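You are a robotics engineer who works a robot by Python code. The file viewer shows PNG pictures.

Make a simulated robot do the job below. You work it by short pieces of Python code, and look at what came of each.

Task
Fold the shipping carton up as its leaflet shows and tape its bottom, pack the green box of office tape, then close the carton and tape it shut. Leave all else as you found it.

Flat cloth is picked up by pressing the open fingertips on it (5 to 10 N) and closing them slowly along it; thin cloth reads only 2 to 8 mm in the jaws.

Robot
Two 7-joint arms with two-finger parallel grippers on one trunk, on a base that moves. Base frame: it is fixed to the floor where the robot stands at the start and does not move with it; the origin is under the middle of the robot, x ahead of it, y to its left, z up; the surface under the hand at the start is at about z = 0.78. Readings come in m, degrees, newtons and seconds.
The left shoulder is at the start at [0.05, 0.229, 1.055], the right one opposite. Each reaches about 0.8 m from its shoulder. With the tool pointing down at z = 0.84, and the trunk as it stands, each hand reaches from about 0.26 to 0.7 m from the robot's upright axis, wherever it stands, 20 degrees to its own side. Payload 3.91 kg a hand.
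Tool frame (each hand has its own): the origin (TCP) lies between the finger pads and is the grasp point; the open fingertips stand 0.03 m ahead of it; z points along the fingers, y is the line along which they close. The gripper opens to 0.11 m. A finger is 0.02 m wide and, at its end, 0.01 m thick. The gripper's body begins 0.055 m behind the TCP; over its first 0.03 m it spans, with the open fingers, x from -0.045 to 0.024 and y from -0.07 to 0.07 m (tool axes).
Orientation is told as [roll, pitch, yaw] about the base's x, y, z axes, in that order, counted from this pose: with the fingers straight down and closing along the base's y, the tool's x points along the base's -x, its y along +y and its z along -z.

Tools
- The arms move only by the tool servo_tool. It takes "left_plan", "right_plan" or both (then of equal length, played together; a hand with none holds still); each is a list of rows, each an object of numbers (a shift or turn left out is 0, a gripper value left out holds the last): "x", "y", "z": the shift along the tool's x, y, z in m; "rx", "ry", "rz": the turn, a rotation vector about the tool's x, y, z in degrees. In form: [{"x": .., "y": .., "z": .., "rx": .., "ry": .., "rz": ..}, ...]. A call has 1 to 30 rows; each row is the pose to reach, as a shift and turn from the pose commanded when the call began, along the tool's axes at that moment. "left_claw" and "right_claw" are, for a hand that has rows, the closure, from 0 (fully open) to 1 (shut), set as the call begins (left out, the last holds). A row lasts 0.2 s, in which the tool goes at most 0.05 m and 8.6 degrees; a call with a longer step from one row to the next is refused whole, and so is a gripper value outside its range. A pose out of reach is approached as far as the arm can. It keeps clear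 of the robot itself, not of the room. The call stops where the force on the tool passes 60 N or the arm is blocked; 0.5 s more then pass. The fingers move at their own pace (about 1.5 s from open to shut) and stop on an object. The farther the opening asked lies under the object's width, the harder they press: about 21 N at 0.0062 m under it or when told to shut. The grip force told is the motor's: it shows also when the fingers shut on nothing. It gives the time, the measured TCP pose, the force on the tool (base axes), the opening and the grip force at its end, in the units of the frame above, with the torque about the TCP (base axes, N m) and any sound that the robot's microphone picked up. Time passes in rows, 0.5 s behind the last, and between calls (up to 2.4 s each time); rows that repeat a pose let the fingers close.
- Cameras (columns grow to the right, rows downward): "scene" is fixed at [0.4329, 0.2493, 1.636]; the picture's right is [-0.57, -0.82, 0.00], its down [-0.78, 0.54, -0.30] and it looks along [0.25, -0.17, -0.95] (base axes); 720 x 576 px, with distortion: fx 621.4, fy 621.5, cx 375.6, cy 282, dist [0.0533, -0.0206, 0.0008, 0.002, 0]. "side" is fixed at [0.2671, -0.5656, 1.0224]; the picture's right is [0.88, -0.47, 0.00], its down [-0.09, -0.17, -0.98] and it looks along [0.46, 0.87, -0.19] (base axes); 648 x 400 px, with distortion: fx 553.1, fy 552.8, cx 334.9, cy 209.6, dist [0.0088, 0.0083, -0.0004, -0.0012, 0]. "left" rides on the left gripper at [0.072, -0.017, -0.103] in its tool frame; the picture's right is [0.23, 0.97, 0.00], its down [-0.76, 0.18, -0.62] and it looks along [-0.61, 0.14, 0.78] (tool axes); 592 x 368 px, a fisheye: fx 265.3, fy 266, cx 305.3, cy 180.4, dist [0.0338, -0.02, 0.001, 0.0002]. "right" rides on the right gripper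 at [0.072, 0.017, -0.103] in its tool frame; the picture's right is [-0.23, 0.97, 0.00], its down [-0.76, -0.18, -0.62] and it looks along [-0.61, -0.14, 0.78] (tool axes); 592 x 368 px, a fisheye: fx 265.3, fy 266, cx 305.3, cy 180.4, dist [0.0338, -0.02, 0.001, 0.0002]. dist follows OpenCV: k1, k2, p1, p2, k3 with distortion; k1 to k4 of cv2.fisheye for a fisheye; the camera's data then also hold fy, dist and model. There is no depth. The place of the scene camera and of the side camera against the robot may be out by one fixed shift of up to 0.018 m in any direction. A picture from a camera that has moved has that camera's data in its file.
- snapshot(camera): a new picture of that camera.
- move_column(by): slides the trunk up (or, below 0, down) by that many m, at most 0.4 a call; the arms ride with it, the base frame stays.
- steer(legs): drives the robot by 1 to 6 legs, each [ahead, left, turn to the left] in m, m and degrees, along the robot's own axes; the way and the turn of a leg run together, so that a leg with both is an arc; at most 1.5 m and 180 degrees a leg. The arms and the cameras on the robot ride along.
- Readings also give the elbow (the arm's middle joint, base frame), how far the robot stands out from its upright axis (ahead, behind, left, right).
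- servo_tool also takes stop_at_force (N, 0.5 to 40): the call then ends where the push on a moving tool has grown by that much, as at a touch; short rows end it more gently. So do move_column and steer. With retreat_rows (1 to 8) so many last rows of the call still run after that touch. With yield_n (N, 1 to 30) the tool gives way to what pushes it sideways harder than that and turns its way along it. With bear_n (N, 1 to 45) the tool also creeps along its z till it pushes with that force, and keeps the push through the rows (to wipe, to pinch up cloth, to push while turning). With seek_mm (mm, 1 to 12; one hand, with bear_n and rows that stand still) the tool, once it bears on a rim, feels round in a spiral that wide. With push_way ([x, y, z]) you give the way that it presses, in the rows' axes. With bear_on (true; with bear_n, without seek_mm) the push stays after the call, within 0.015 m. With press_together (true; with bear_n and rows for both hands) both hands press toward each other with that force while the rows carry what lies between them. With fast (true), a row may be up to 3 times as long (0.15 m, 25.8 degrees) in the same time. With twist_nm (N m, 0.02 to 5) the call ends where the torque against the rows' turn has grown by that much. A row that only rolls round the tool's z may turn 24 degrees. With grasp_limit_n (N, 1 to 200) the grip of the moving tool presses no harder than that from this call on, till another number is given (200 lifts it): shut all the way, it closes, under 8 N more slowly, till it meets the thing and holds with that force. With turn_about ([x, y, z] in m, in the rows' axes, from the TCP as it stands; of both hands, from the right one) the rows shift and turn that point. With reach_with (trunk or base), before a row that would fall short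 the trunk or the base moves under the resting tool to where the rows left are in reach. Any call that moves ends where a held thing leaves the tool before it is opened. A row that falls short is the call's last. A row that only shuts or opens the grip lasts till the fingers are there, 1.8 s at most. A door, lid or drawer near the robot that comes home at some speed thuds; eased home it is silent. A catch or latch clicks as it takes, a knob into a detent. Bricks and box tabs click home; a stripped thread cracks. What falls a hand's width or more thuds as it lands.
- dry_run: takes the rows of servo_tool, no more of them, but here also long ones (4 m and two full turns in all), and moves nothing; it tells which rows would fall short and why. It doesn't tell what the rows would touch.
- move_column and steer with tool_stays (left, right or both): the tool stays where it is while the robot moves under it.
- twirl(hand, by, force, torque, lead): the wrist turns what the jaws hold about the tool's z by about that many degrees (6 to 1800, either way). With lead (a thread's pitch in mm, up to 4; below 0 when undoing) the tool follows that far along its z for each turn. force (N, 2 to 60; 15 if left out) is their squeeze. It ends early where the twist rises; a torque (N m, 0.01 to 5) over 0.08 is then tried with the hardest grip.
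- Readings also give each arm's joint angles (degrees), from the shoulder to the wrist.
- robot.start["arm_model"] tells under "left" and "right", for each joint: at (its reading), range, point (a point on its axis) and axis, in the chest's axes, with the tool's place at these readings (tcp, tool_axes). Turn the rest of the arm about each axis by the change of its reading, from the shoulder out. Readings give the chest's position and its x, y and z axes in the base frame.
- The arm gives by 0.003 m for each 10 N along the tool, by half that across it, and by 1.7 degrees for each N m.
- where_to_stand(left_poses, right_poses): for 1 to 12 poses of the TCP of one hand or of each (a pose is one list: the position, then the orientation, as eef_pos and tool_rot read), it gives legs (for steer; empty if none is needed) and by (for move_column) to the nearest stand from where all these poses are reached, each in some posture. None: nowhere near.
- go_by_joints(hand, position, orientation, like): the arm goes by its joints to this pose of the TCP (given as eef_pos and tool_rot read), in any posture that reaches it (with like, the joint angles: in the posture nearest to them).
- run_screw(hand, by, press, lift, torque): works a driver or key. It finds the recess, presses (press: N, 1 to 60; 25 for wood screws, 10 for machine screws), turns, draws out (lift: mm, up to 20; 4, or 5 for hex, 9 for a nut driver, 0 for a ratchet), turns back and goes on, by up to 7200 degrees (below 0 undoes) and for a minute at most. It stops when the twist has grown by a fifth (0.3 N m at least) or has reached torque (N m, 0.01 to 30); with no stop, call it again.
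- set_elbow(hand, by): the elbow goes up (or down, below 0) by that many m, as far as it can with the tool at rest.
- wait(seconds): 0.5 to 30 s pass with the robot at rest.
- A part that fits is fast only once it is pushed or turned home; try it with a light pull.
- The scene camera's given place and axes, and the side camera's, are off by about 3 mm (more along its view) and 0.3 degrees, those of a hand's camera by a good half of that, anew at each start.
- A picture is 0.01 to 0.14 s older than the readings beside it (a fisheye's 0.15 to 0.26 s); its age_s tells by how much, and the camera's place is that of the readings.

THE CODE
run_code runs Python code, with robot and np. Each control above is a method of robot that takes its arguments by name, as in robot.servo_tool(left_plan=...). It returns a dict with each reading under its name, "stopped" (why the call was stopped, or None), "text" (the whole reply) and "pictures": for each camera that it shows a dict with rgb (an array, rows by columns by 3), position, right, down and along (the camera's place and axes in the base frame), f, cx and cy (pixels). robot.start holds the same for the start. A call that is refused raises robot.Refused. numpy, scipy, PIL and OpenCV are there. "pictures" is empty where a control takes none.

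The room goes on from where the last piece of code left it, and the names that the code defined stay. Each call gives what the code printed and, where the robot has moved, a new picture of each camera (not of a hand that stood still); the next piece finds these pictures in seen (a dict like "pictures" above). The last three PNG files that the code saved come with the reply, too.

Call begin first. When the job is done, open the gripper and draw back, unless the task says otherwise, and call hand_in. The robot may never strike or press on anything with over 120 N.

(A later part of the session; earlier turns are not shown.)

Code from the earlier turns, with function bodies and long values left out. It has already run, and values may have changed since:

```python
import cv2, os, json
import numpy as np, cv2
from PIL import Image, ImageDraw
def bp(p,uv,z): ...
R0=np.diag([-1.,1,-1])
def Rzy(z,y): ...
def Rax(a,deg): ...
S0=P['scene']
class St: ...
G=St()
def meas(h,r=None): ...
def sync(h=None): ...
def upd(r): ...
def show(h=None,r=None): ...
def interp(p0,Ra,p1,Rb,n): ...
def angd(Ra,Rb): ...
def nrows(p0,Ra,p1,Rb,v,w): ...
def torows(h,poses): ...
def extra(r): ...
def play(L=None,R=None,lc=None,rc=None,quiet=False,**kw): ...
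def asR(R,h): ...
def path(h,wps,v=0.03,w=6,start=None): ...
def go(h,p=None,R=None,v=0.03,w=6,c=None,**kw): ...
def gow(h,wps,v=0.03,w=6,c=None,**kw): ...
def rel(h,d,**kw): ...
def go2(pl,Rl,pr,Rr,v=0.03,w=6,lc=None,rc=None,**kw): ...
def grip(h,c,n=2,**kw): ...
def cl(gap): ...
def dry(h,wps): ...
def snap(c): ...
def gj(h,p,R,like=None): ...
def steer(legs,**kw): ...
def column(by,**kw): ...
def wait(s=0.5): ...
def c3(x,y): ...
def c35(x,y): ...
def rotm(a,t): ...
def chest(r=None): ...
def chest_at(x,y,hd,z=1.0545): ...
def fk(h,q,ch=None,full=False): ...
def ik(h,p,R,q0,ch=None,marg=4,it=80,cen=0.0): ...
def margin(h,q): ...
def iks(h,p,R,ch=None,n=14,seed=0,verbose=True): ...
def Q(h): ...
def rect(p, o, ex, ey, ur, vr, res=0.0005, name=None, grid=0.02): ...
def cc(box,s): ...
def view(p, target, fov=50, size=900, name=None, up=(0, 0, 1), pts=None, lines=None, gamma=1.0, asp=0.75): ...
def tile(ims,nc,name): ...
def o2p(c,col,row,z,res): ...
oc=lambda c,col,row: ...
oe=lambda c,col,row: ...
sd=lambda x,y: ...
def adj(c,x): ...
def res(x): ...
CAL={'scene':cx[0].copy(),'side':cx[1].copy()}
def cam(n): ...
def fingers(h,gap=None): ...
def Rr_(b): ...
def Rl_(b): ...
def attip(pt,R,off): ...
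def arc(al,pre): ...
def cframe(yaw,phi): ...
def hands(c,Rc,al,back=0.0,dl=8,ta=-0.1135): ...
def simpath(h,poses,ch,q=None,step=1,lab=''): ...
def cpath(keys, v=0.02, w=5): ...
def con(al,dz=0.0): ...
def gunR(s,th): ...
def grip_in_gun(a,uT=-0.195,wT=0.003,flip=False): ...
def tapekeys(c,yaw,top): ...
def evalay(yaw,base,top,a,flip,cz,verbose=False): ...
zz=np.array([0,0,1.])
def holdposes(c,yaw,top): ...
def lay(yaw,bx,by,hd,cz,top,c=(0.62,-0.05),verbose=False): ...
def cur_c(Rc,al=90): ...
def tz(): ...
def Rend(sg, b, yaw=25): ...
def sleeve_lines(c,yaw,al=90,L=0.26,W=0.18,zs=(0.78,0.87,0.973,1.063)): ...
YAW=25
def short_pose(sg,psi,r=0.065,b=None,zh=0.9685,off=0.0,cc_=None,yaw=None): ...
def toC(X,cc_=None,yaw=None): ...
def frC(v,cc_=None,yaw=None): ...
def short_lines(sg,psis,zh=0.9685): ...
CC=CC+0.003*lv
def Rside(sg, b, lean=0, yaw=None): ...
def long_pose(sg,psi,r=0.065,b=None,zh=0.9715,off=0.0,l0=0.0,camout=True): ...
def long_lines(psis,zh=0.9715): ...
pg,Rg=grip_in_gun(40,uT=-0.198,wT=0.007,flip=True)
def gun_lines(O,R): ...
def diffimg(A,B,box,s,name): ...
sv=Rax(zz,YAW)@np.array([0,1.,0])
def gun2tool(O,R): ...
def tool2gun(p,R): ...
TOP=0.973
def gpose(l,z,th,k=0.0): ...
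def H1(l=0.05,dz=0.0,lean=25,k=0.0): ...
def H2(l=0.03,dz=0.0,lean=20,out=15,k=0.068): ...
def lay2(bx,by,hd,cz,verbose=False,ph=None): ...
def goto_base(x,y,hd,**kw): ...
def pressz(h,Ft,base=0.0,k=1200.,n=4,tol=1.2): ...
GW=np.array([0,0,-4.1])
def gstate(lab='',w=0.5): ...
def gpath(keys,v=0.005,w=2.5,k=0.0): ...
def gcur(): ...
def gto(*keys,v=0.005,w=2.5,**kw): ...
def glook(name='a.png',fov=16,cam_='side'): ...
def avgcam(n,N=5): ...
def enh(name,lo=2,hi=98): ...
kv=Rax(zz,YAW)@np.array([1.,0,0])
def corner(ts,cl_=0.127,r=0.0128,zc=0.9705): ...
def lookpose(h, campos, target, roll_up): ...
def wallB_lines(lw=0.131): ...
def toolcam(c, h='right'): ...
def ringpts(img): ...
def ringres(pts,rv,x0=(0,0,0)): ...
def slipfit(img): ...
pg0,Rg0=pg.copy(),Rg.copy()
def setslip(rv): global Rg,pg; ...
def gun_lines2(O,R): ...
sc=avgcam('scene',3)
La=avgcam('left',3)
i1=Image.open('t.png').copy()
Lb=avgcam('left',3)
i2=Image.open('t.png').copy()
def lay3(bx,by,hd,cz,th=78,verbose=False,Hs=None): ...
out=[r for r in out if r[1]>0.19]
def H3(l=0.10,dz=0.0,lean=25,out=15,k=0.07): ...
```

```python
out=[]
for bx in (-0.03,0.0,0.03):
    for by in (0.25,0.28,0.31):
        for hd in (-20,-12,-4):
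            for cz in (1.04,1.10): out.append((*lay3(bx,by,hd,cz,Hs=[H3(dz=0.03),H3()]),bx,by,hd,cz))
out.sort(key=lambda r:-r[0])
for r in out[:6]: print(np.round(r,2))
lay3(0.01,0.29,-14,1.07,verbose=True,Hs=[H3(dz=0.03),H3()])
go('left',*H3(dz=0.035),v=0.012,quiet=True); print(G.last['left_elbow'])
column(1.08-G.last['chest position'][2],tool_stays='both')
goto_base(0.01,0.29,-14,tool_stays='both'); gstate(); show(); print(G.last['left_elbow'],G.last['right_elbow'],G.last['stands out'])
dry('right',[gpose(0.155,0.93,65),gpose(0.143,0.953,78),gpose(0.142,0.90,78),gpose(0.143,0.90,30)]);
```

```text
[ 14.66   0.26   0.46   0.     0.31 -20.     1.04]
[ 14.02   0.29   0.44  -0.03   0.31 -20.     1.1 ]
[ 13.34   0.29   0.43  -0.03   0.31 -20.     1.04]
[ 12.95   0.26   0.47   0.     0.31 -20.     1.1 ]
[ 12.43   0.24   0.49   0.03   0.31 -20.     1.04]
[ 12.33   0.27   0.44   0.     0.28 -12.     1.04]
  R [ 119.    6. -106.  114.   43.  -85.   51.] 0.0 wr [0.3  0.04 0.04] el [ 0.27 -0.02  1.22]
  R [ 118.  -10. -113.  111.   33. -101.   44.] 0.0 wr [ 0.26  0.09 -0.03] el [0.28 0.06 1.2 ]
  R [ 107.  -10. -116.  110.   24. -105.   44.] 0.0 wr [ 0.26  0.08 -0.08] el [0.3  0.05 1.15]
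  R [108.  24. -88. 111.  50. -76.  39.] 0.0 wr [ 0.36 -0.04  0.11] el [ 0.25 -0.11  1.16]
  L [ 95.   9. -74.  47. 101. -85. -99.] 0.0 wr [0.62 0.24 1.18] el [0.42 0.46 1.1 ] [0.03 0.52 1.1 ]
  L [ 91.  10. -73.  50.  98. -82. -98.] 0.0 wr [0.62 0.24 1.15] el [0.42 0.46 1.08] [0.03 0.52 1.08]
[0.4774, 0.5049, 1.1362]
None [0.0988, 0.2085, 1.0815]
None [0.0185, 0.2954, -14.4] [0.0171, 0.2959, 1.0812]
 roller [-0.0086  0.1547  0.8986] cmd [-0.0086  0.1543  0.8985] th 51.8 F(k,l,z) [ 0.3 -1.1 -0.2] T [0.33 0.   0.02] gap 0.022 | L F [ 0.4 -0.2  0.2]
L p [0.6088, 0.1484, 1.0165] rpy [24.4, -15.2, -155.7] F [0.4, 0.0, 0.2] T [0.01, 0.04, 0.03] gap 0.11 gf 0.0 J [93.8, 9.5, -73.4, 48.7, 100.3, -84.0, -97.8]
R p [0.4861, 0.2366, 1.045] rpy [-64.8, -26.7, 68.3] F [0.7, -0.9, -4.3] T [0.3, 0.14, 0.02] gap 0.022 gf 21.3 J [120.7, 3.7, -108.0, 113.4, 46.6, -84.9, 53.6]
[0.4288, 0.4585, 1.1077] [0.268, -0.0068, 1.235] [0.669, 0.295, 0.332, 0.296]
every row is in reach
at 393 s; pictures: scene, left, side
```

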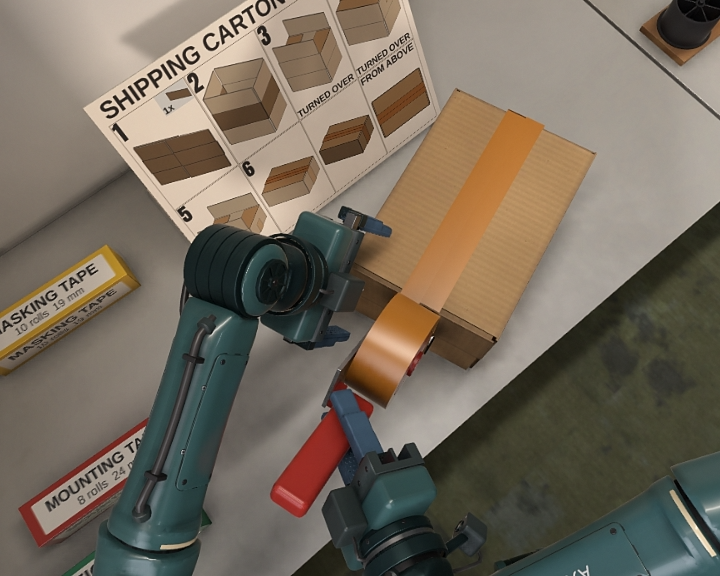

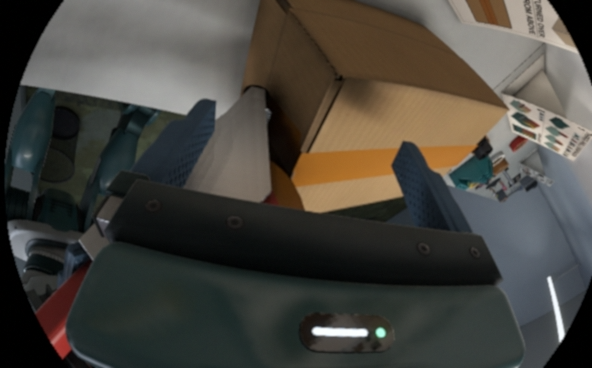

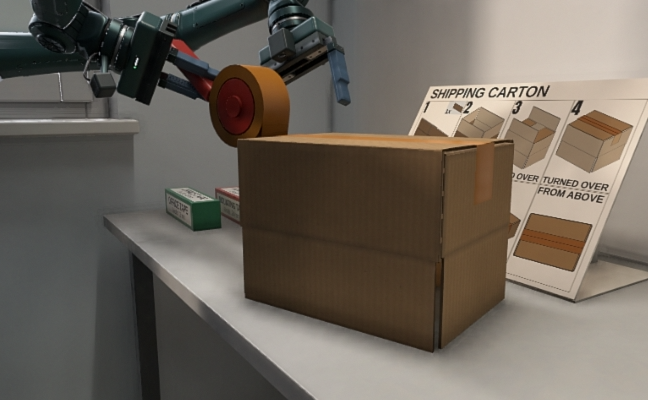

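```python
def refit():
    global pg,Rg
    pg,Rg=pg0.copy(),Rg0.copy(); rv_=slipfit(avgcam('right',3)['rgb']); setslip(rv_); return rv_
rv=refit(); gstate()
go('left',*H3(dz=-0.002),v=0.005,quiet=True); wait(0.5); pressz('left',14,k=1400.); show('left')
GK=0.0
gto((0.156,0.90,60),(0.155,0.90,78),v=0.003,w=3); gstate()
Lc=avgcam('left',3); view(Lc,frC([0.02,0.135,0.935]),40,700,'t.png',gamma=0.5,asp=1); i1=Image.open('t.png').copy()
gto((0.152,0.945,78),v=0.004); gstate()
Lc=avgcam('left',3); view(Lc,frC([0.02,0.135,0.935]),40,700,'t.png',gamma=0.5,asp=1); i2=Image.open('t.png').copy()
os.remove('t.png'); tile([i1,i2],2,'a.png')
```

```text
slip about u,n,w [-0.92 -2.65 -1.72] rms 0.54
 roller [-0.0083  0.1538  0.8995] cmd [-0.0083  0.1532  0.8994] th 52.2 F(k,l,z) [ 0.3  0.5 -0.2] T [0.32 0.02 0.01] gap 0.022 | L F [ 0.  -0.1  1.2]
L p [0.6087, 0.1518, 0.9777] rpy [26.7, -14.7, -155.8] F [0.5, -1.0, 13.0] T [-0.72, -0.46, -0.05] gap 0.1101 gf 1.0 J [88.7, 12.9, -73.3, 55.1, 97.5, -78.5, -96.8]
 roller [-0.0013  0.1557  0.8994] cmd [-0.     0.155  0.9  ] th 78.0 F(k,l,z) [ 0.1 -0.  -0.4] T [ 0.34  0.04 -0.02] gap 0.022 | L F [-0.7 -0.6 13.9]
 roller [-0.0008  0.1552  0.9431] cmd [-0.     0.152  0.945] th 78.0 F(k,l,z) [ 0.3 -0.  -0.2] T [ 0.39  0.03 -0.03] gap 0.022 | L F [ 0.7 -1.  13.3]
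at 406 s; pictures: scene, right, left, side, a.png
```

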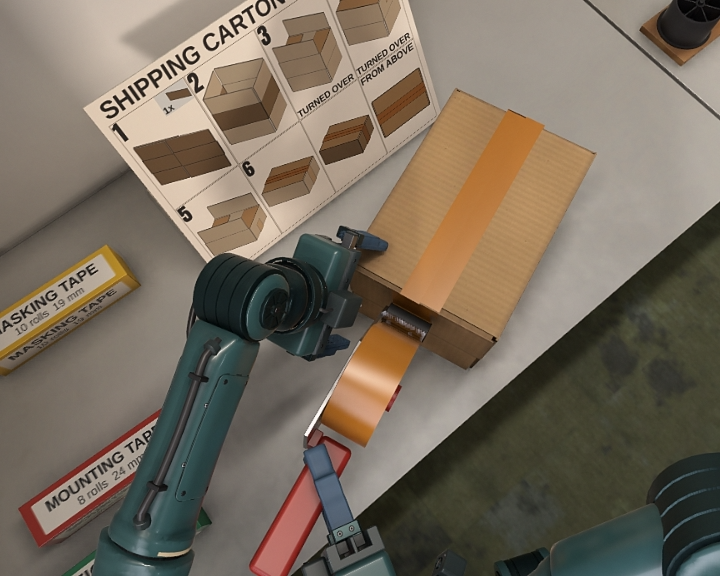

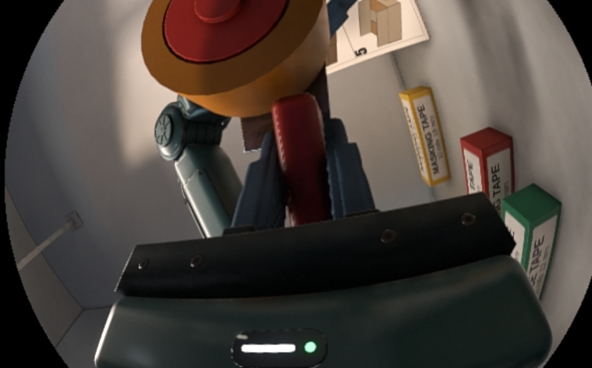

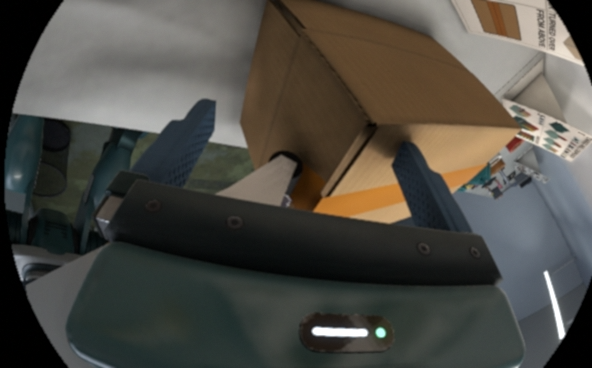

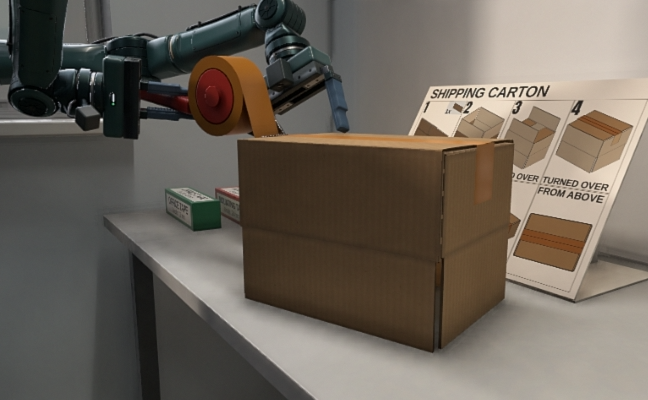

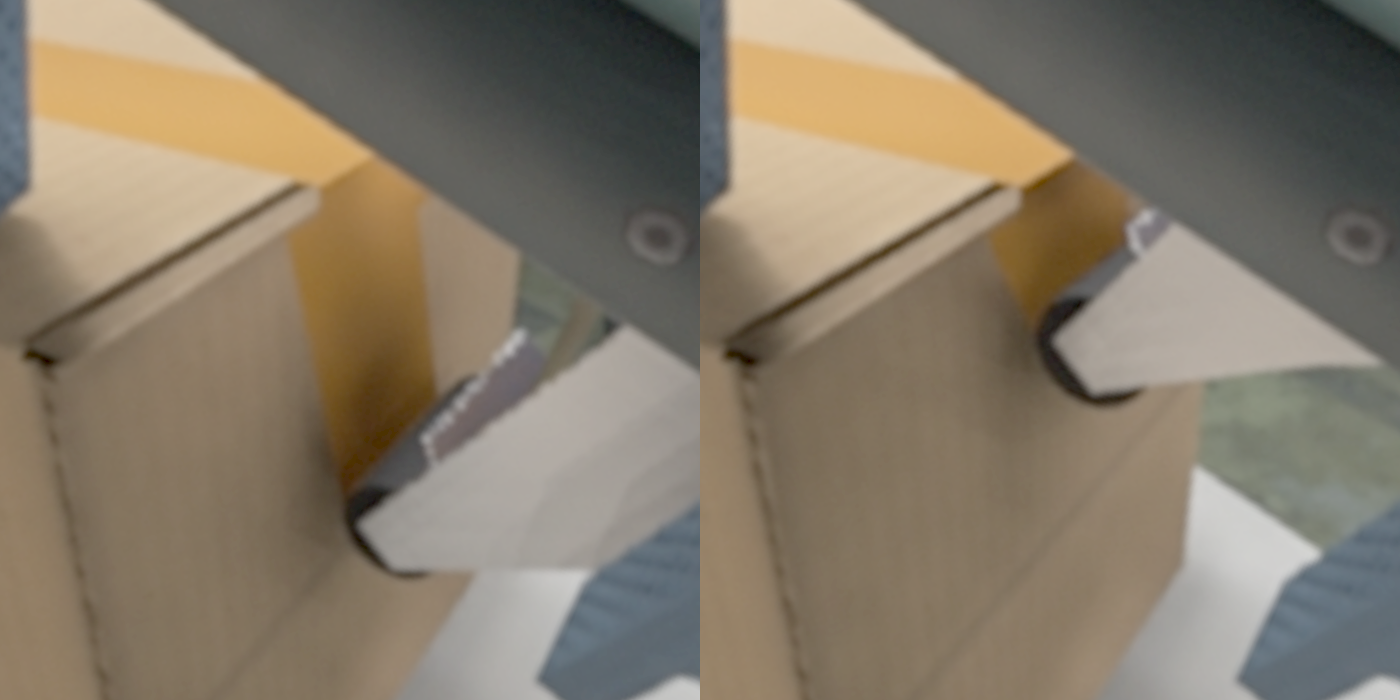

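```python
def Fg(): return (np.array(G.last['right_contact_force'])-GW)@Rax(zz,YAW)
def Tg(): return (np.array(G.last['right_torque'])@Rax(zz,YAW))[0]
for l_ in (0.145,0.143,0.141,0.139,0.137,0.135):
    gto((l_,0.948,78),v=0.002); gstate()
    if Fg()[1]>5 or Tg()>0.72: break
LB=l_
```

```text
roller [-0.002   0.1479  0.9474] cmd [-0.     0.145  0.948] th 77.8 F(k,l,z) [ 0.6  1.1 -1. ] T [0.45 0.05 0.  ] gap 0.022 | L F [-0.1 -1.8 14.3]
  >> heard: rip
 roller [-0.0027  0.1474  0.9457] cmd [-0.     0.143  0.948] th 77.5 F(k,l,z) [-0.1  4.   0. ] T [ 0.54  0.05 -0.03] gap 0.022 | L F [-0.  -3.1 13.3]
 roller [-0.0012  0.1463  0.9452] cmd [0.    0.141 0.948] th 77.4 F(k,l,z) [0.4 4.7 1.1] T [ 0.65  0.07 -0.03] gap 0.022 | L F [ 0.1 -2.6 13. ]
 roller [-0.0012  0.1442  0.9449] cmd [-0.     0.139  0.948] th 77.3 F(k,l,z) [-0.9  5.3  0.8] T [0.66 0.08 0.03] gap 0.022 | L F [ 0.8 -3.8 12.8]
at 410 s; pictures: scene, right, side
```

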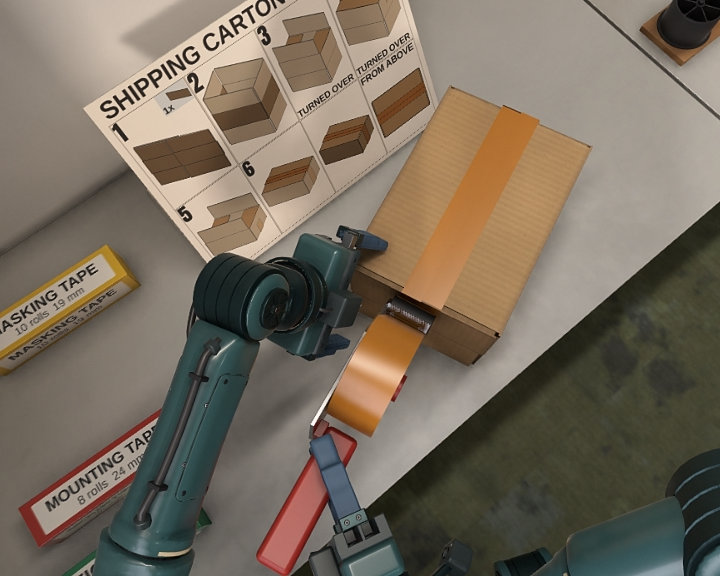

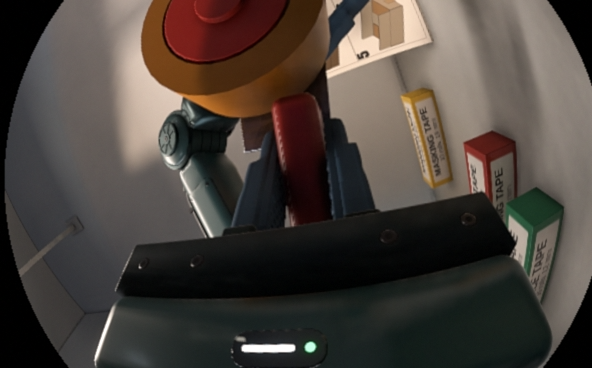

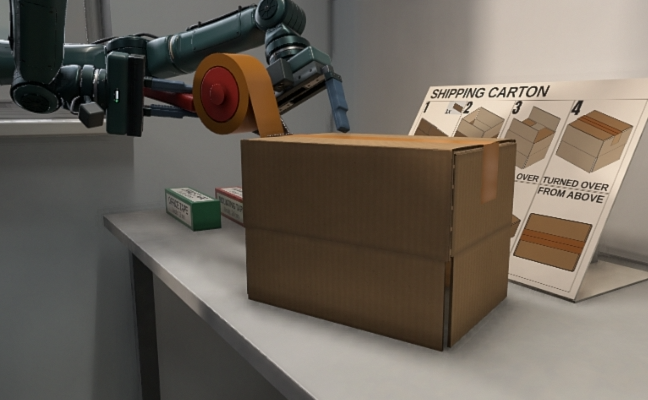

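```python
def refit_carton(old,new,z):
    global CC,YAW,sv,kv
    A=np.atleast_2d(bp(adj(S0,CAL['scene']),old,z))[:,:2]; B=np.atleast_2d(bp(adj(S0,CAL['scene']),new,z))[:,:2]
    a_=A-A.mean(0); b_=B-B.mean(0); th=np.arctan2((a_[:,0]*b_[:,1]-a_[:,1]*b_[:,0]).sum(),(a_*b_).sum()); Rm=Rax(zz,np.degrees(th))
    CC=Rm@(CC-np.r_[A.mean(0),0])+np.r_[B.mean(0),0]; YAW+=np.degrees(th); sv=Rax(zz,YAW)@np.array([0,1.,0]); kv=Rax(zz,YAW)@np.array([1.,0,0]); print('carton',CC,YAW)
sc2=avgcam('scene',3)
def track(A,B,pts,win=21):
    g1=cv2.cvtColor(A['rgb'],cv2.COLOR_RGB2GRAY); g2=cv2.cvtColor(B['rgb'],cv2.COLOR_RGB2GRAY)
    p2,st_,er=cv2.calcOpticalFlowPyrLK(g1,g2,np.float32(pts).reshape(-1,1,2),None,winSize=(win,win),maxLevel=1); return p2.reshape(-1,2)
old=np.array([(457,90),(595,153),(499,339),(543,125)],float); new=track(sc,sc2,old,15); print(new-old)
refit_carton(old,new,0.973)
gstate('new frame'); g0=gcur()
gto((g0[0]+0.002,g0[1],78),v=0.002); gstate()
lb=g0[0]+0.002
for z_ in (0.935,0.922,0.910,0.898):
    gto((lb,z_,78),v=0.003); gstate(); f=Fg()[1]; lb+=float(np.clip((f-3.5)/1500,-0.001,0.001))
Lc=avgcam('left',3); view(Lc,frC([0.02,0.135,0.935]),40,700,'a.png',gamma=0.5,asp=1);
```

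```text
[[-5.4845 -2.7093]
 [-4.3904 -6.7598]
 [ 2.7503 -4.4439]
 [-4.6865 -5.2825]]
carton [ 0.6175 -0.0265  0.    ] 26.832624963659125
new frame roller [-0.0002  0.1472  0.9449] cmd [0.0008 0.1419 0.948 ] th 77.3 F(k,l,z) [-0.1  5.2 -0.1] T [0.66 0.06 0.04] gap 0.022 | L F [ 1.2 -4.1 12.9]
 roller [-0.001   0.1472  0.9453] cmd [-0.      0.1439  0.948 ] th 77.4 F(k,l,z) [0.3 2.6 0.5] T [0.55 0.01 0.02] gap 0.022 | L F [ 1.1 -2.7 13.2]
 roller [-0.0027  0.1467  0.9352] cmd [-0.      0.1439  0.935 ] th 77.8 F(k,l,z) [0.  3.4 1.1] T [0.5  0.02 0.05] gap 0.022 | L F [ 0.6 -3.5 13.6]
  >> heard: rip
 roller [-0.0017  0.1463  0.9206] cmd [-0.      0.1438  0.922 ] th 77.6 F(k,l,z) [-0.2  4.6  0.1] T [ 0.59 -0.01  0.07] gap 0.022 | L F [ 0.3 -3.4 13.8]
 roller [-0.0018  0.1457  0.9092] cmd [-0.      0.1446  0.91  ] th 77.9 F(k,l,z) [0.3 1.3 0.7] T [ 0.45 -0.    0.08] gap 0.022 | L F [ 1.1 -2.7 13.7]
 roller [-0.0027  0.1458  0.8964] cmd [-0.      0.1436  0.898 ] th 77.9 F(k,l,z) [0.  4.  0.1] T [0.49 0.01 0.08] gap 0.022 | L F [ 0.3 -2.8 13.4]
at 419 s; pictures: scene, right, side, a.png
```

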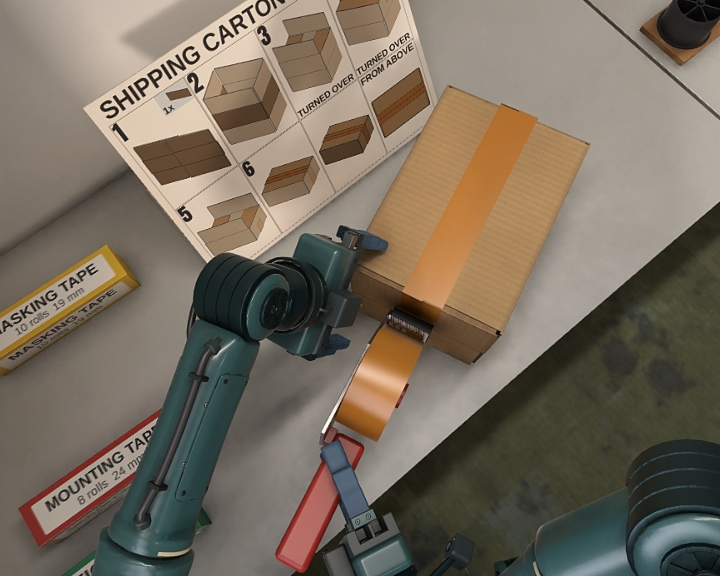

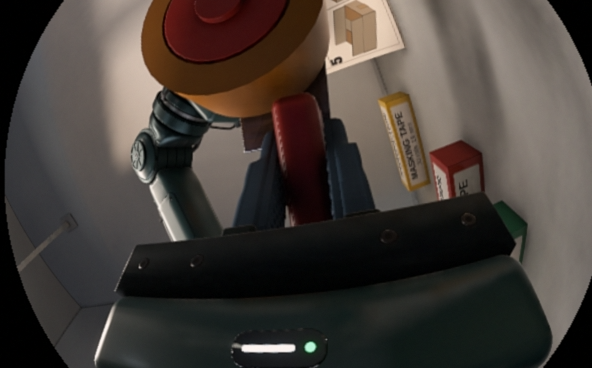

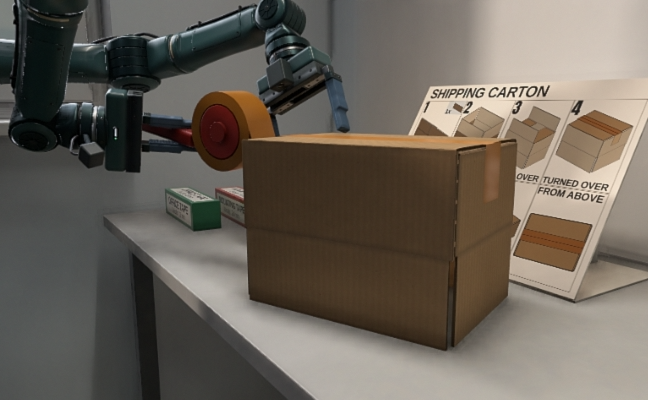

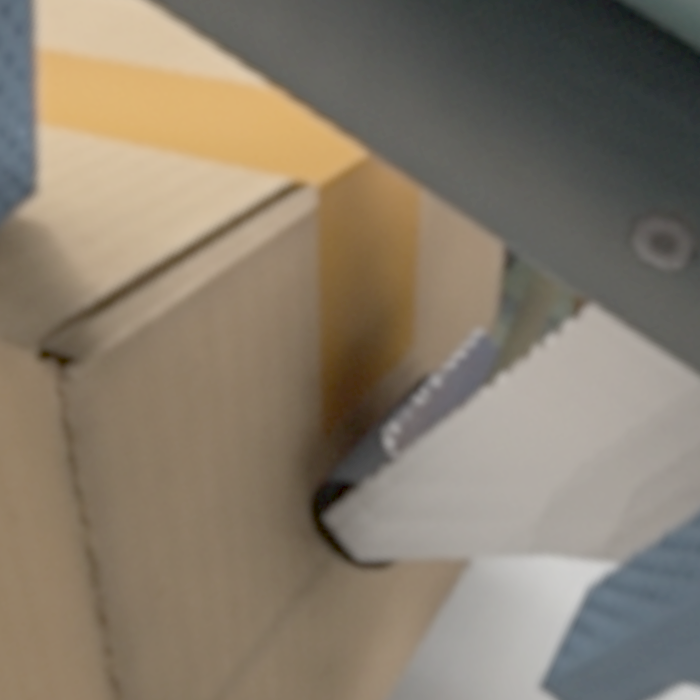

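```python
gto((0.1465,0.900,72),v=0.002); gstate()
ims=[]
for th in (62,54,48,44,40):
    gto((0.1465,0.900,th),w=2); gstate()
    Lc=snap('left'); view(Lc,frC([0.02,0.135,0.925]),30,460,'t.png',gamma=0.5,asp=1); ims.append(Image.open('t.png').copy())
    if Tg()>0.75: break
os.remove('t.png'); tile(ims,3,'a.png')
```

```text
roller [-0.0008  0.1492  0.8998] cmd [0.     0.1465 0.9   ] th 72.3 F(k,l,z) [ 1.1  0.1 -0.3] T [0.36 0.02 0.03] gap 0.022 | L F [ 0.8 -3.3 14.1]
 roller [-0.0004  0.148   0.9002] cmd [0.     0.1465 0.9   ] th 62.0 F(k,l,z) [-0.   0.4  0.2] T [0.35 0.06 0.02] gap 0.022 | L F [ 1.2 -1.9 13.4]
 roller [0.0005 0.1475 0.8985] cmd [0.     0.1465 0.9   ] th 53.9 F(k,l,z) [ 0.9  1.5 -0.6] T [0.44 0.02 0.01] gap 0.0218 | L F [ 0.4 -1.4 14.4]
 roller [0.0004 0.1483 0.9004] cmd [0.     0.1465 0.9   ] th 48.1 F(k,l,z) [-0.1 -0.2  0.6] T [0.26 0.04 0.  ] gap 0.0218 | L F [ 0.8 -3.4 13.8]
 roller [0.0007 0.1484 0.9007] cmd [0.     0.1465 0.9   ] th 44.1 F(k,l,z) [ 0.6  0.  -0.8] T [0.32 0.06 0.01] gap 0.0218 | L F [ 0.7 -2.  13.7]
 roller [-0.0011  0.1485  0.9013] cmd [0.     0.1465 0.9   ] th 40.0 F(k,l,z) [-0.6  3.2  1.5] T [ 0.4  -0.06  0.14] gap 0.0218 | L F [-0.5 -1.6 12.9]
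at 429 s; pictures: scene, right, side, a.png
```

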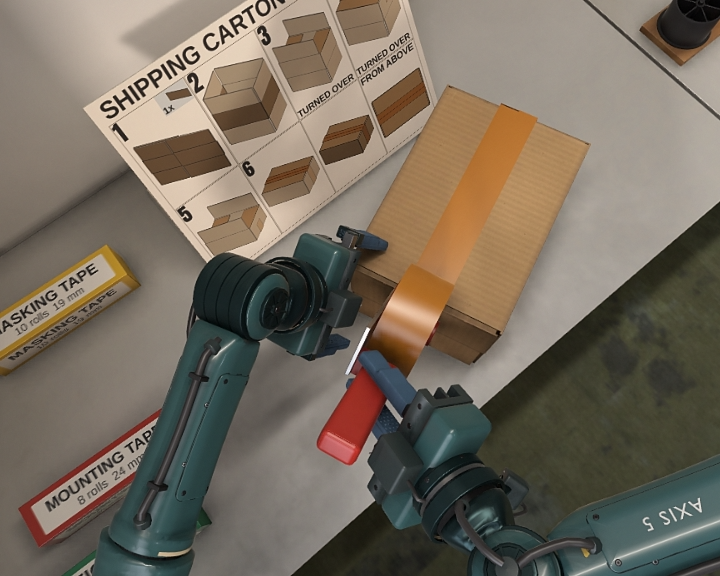

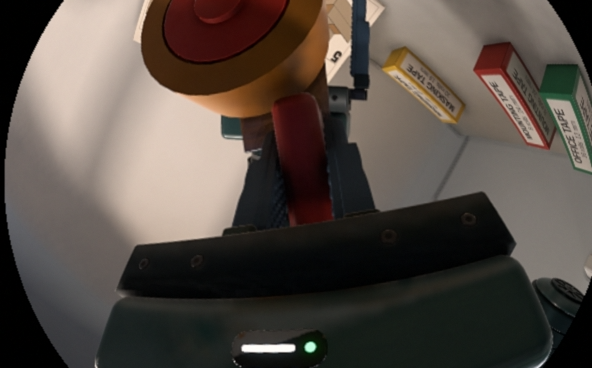

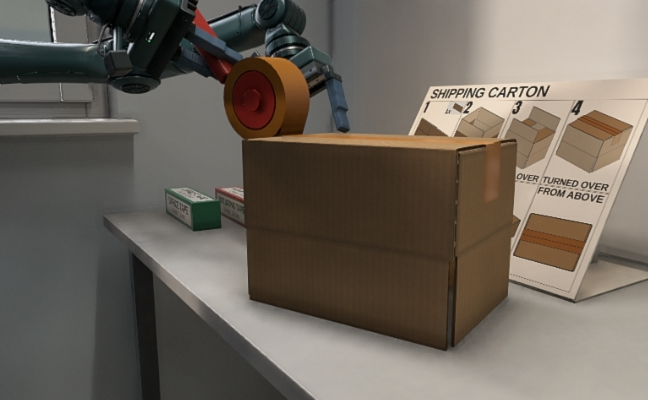

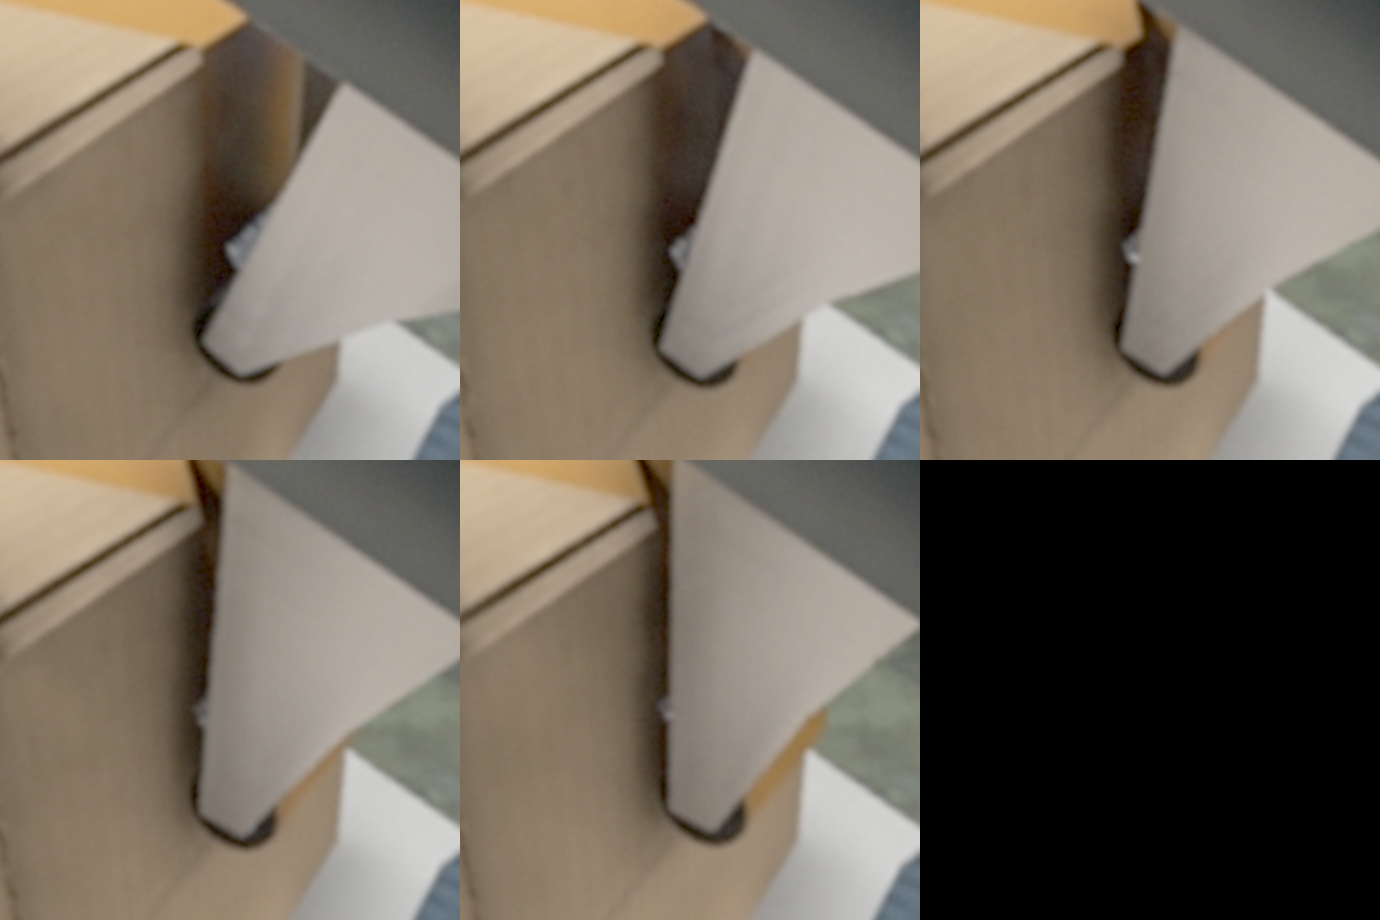

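```python
gto((0.146,0.899,42),w=1); gstate()
for z_,th in ((0.894,42.5),(0.889,44)):
    gto((0.146,z_,th),v=0.002); gstate()
Lc=avgcam('left',3); view(Lc,frC([0.02,0.135,0.925]),34,800,'a.png',gamma=0.45,asp=1);
```

```text
roller [-0.0029  0.1465  0.9002] cmd [-0.     0.146  0.899] th 42.0 F(k,l,z) [-0.3  2.3  0.2] T [0.36 0.04 0.04] gap 0.0218 | L F [-0.  -0.9 13.6]
 roller [-0.0016  0.1474  0.8964] cmd [-0.     0.146  0.894] th 42.9 F(k,l,z) [0.3 4.4 3.4] T [ 0.27 -0.02  0.07] gap 0.0218 | L F [ 0.8 -3.5 13.3]
 roller [-0.0008  0.1478  0.8896] cmd [-0.     0.146  0.889] th 44.0 F(k,l,z) [-0.4  3.1  2.8] T [ 0.3  -0.04  0.12] gap 0.0218 | L F [ 1.1 -1.  13.7]
at 433 s; pictures: scene, right, side, a.png
```

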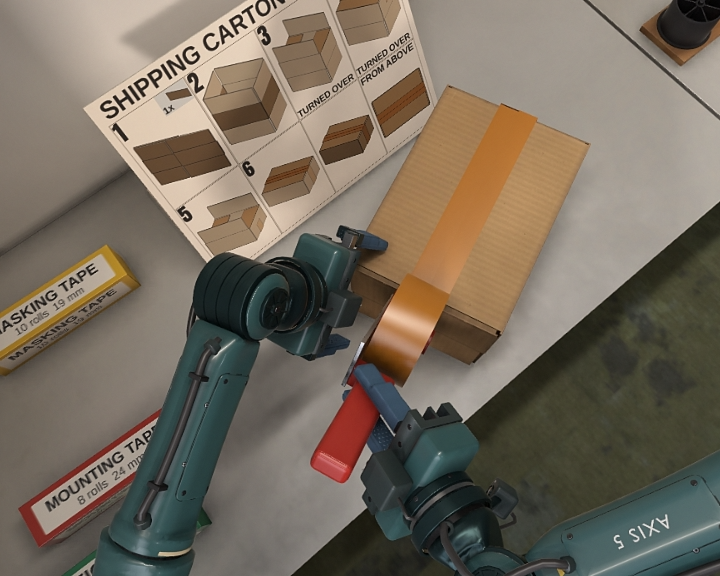

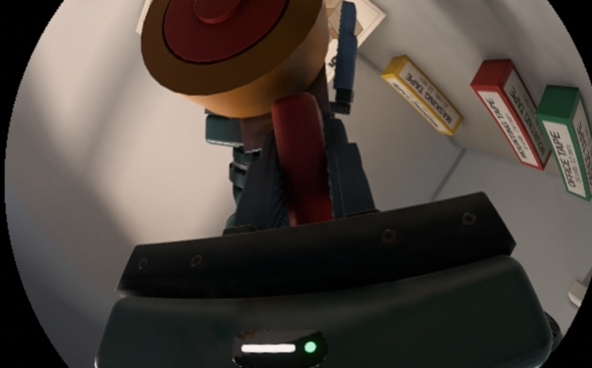

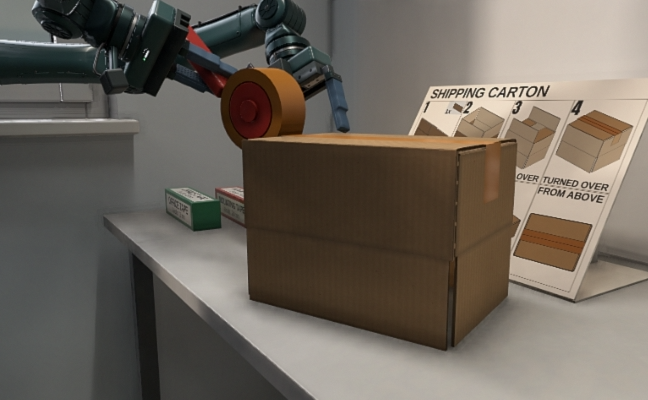

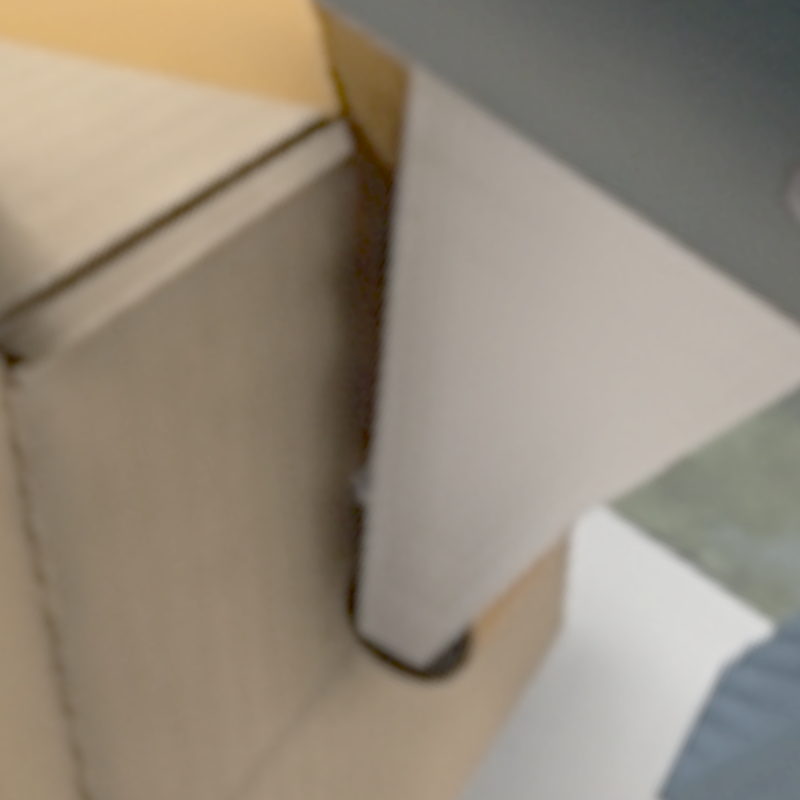

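```python
gto((0.150,0.900,44),(0.150,0.911,39.5),v=0.002,w=1.5); gstate()
for l_ in (0.148,0.146,0.144,0.142,0.140):
    gto((l_,0.911,39.5),v=0.002); gstate()
    if Tg()>0.68: break
Lc=avgcam('left',3); view(Lc,frC([0.02,0.135,0.935]),34,800,'a.png',gamma=0.45,asp=1);
```

```text
roller [-0.0039  0.1521  0.9122] cmd [-0.     0.15   0.911] th 39.6 F(k,l,z) [ 0.3 -0.3 -1. ] T [0.3  0.06 0.01] gap 0.0218 | L F [-0.3 -0.6 13.5]
 roller [-0.0022  0.1497  0.9109] cmd [-0.     0.148  0.911] th 39.4 F(k,l,z) [ 0.4 -0.1 -0.1] T [0.27 0.02 0.01] gap 0.0218 | L F [-0.5 -2.1 13.8]
 roller [-0.0031  0.1472  0.911 ] cmd [-0.     0.146  0.911] th 39.5 F(k,l,z) [-1.1  1.7  1.3] T [0.44 0.05 0.06] gap 0.0218 | L F [-0.1 -1.6 13.2]
  >> heard: snap
 roller [-0.0017  0.147   0.9101] cmd [0.    0.144 0.911] th 39.0 F(k,l,z) [-0.8  3.7  1. ] T [0.59 0.07 0.05] gap 0.0218 | L F [ 0.2 -1.3 13.4]
 roller [-0.0024  0.1485  0.9102] cmd [0.    0.142 0.911] th 38.7 F(k,l,z) [0.1 4.  1.8] T [0.72 0.07 0.11] gap 0.0218 | L F [ 0.1 -1.8 13.3]
at 440 s; pictures: scene, right, side, a.png
```

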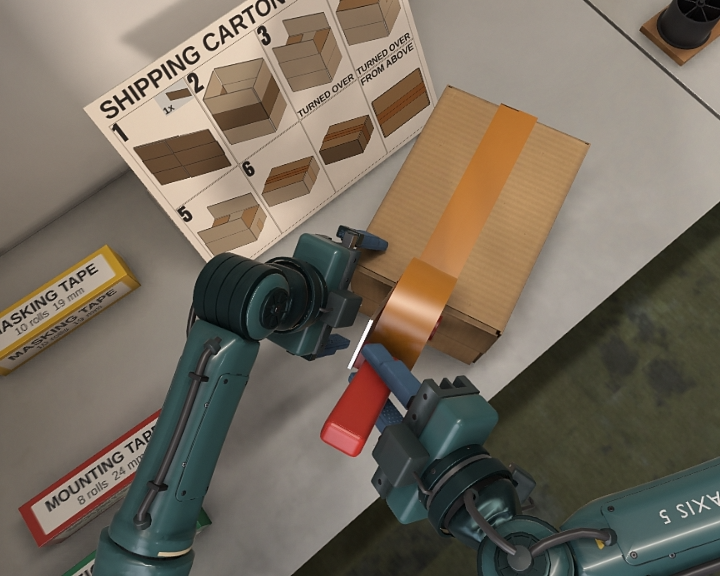

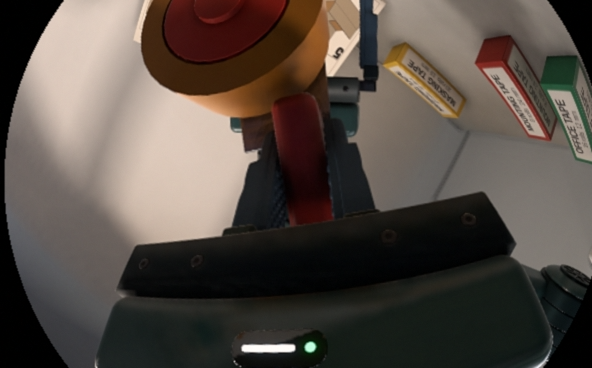

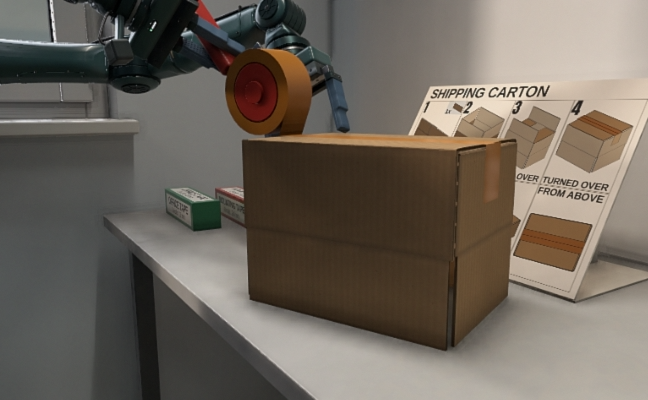

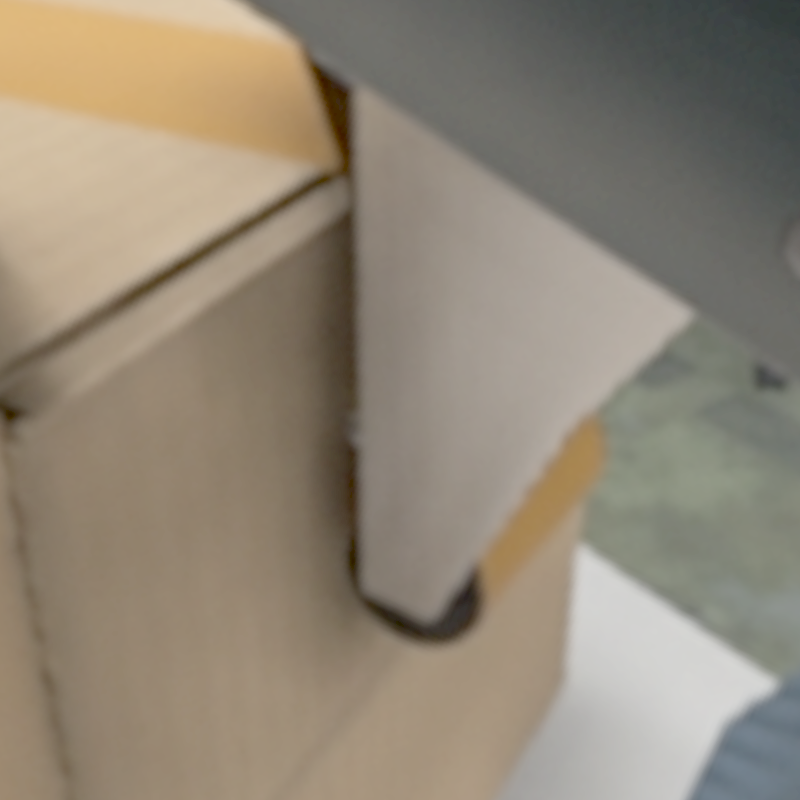

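```python
gto((0.155,0.911,39.5),v=0.003); gstate()
gto((0.19,0.92,50),v=0.006); gstate()
Lc=avgcam('left',3); view(Lc,frC([0.0,0.145,0.935]),44,800,'a.png',gamma=0.5,asp=1);
sc=avgcam('scene',3); view(sc,frC([0,0.02,0.95]),32,1000,'b.png',up=(1,0,0));
```

```text
roller [-0.0027  0.1562  0.9107] cmd [-0.     0.155  0.911] th 39.6 F(k,l,z) [ 0.7 -0.   0.1] T [ 0.3   0.07 -0.01] gap 0.0218 | L F [-0.3 -1.9 14.4]
 roller [-0.0016  0.1911  0.9194] cmd [-0.    0.19  0.92] th 49.9 F(k,l,z) [0.2 0.2 0.8] T [0.34 0.04 0.02] gap 0.0218 | L F [-0.5 -1.1 14.2]
at 444 s; pictures: scene, right, side, a.png, b.png
```

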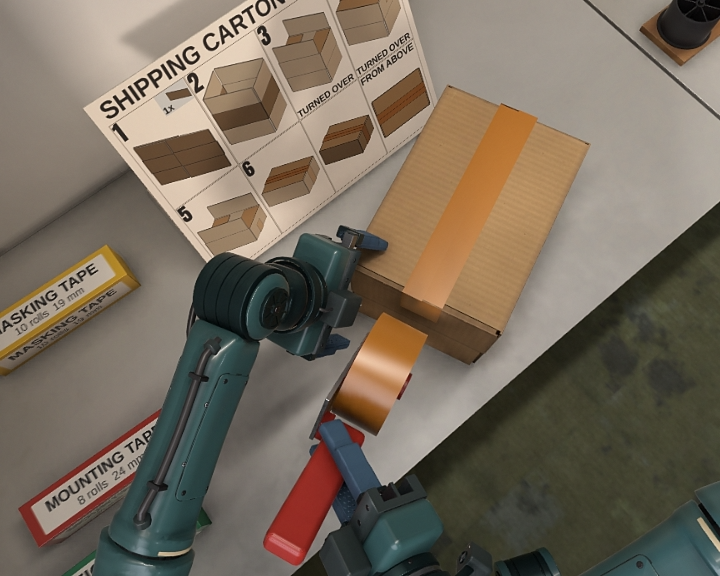

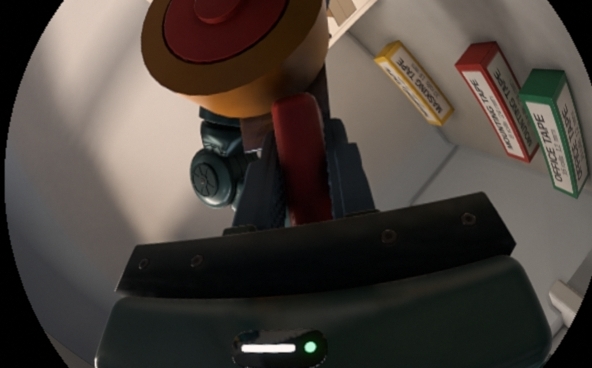

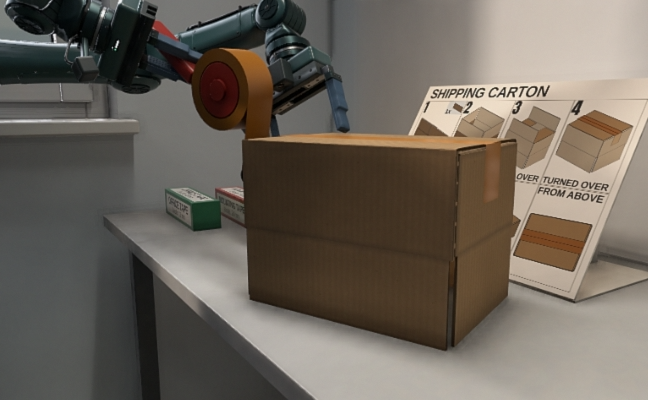

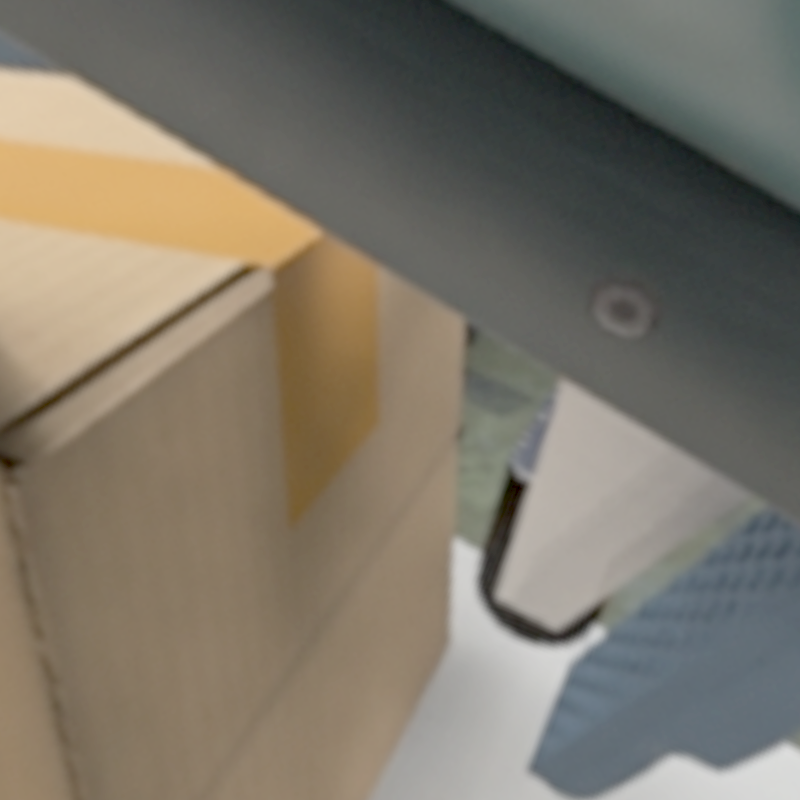

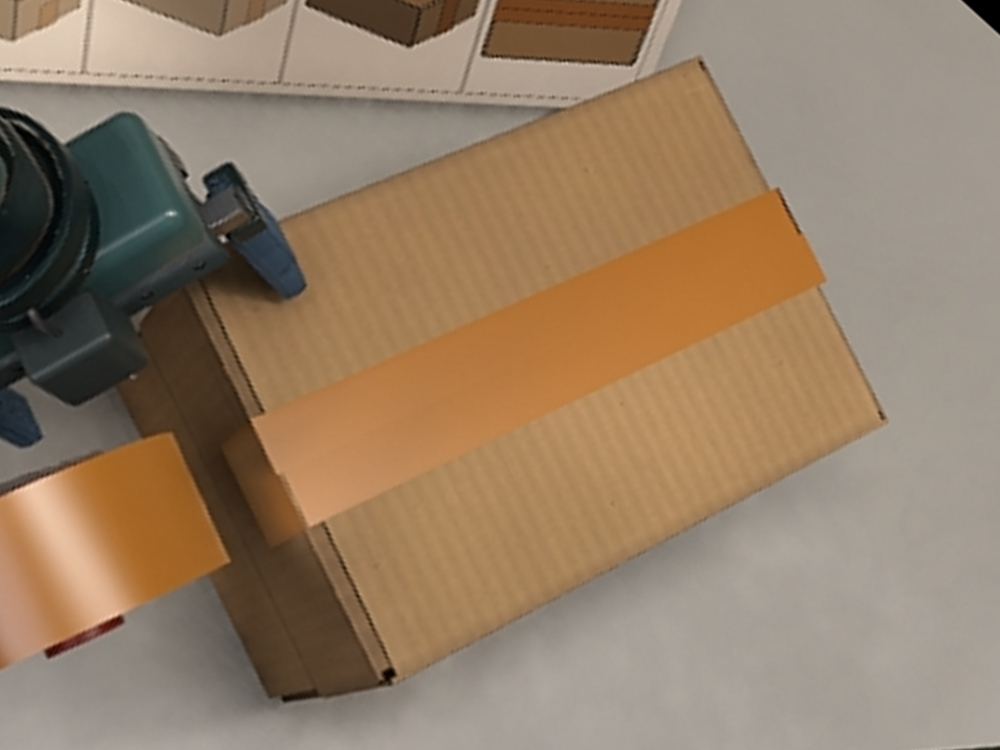

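```python
rel('left',[0,0,0.012],v=0.003,quiet=True)
go('left',*H3(l=0.10,dz=0.07,k=0.10),v=0.015,quiet=True)
gto((0.19,1.03,35),(0.0,1.04,10),v=0.02,w=4); gstate()
column(0.09,tool_stays='both')
goto_base(0.09,0.12,-8,tool_stays='both'); print(G.last['left_elbow'])
gto((-0.21,1.01,-5),v=0.025,w=4)
goto_base(0.185,-0.034,-5,tool_stays='both'); print(G.last['left_elbow'])
gow('left',[([0.58,0.22,1.12],Rax(zz,-100)@R0),([0.56,0.24,1.10],Rend(1,25))],quiet=True)
rv=refit(); show()
```

```text
roller [0.     0.0023 1.0384] cmd [0.   0.   1.04] th 9.9 F(k,l,z) [-0.5  0.3 -0.2] T [0.15 0.04 0.01] gap 0.0218 | L F [-0.4 -0.1 -1.2]
None [0.016, 0.2959, 1.1684]
None [0.0929, 0.123, -8.1] [0.0948, 0.128, 1.1708]
[0.453, 0.4902, 1.1521]
None [0.1944, -0.032, -5.1] [0.1905, -0.0319, 1.175]
[0.4222, 0.458, 1.1535]
slip about u,n,w [-1.53 -2.49 -1.14] rms 0.31
L p [0.5582, 0.2397, 1.0995] rpy [0.0, -24.9, -64.7] F [-0.4, 0.8, 0.9] T [0.0, 0.0, -0.01] gap 0.11 gf 0.0 J [86.1, 89.6, -65.0, 127.8, 111.5, -83.0, -19.0]
R p [0.7311, -0.2576, 1.2056] rpy [5.7, -52.2, 21.6] F [0.8, 0.0, -3.6] T [0.05, 0.05, 0.03] gap 0.0221 gf 21.1 J [107.5, 55.2, -85.6, 103.0, 88.5, -55.6, 23.7]
at 469 s; pictures: scene, right, left, side
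```

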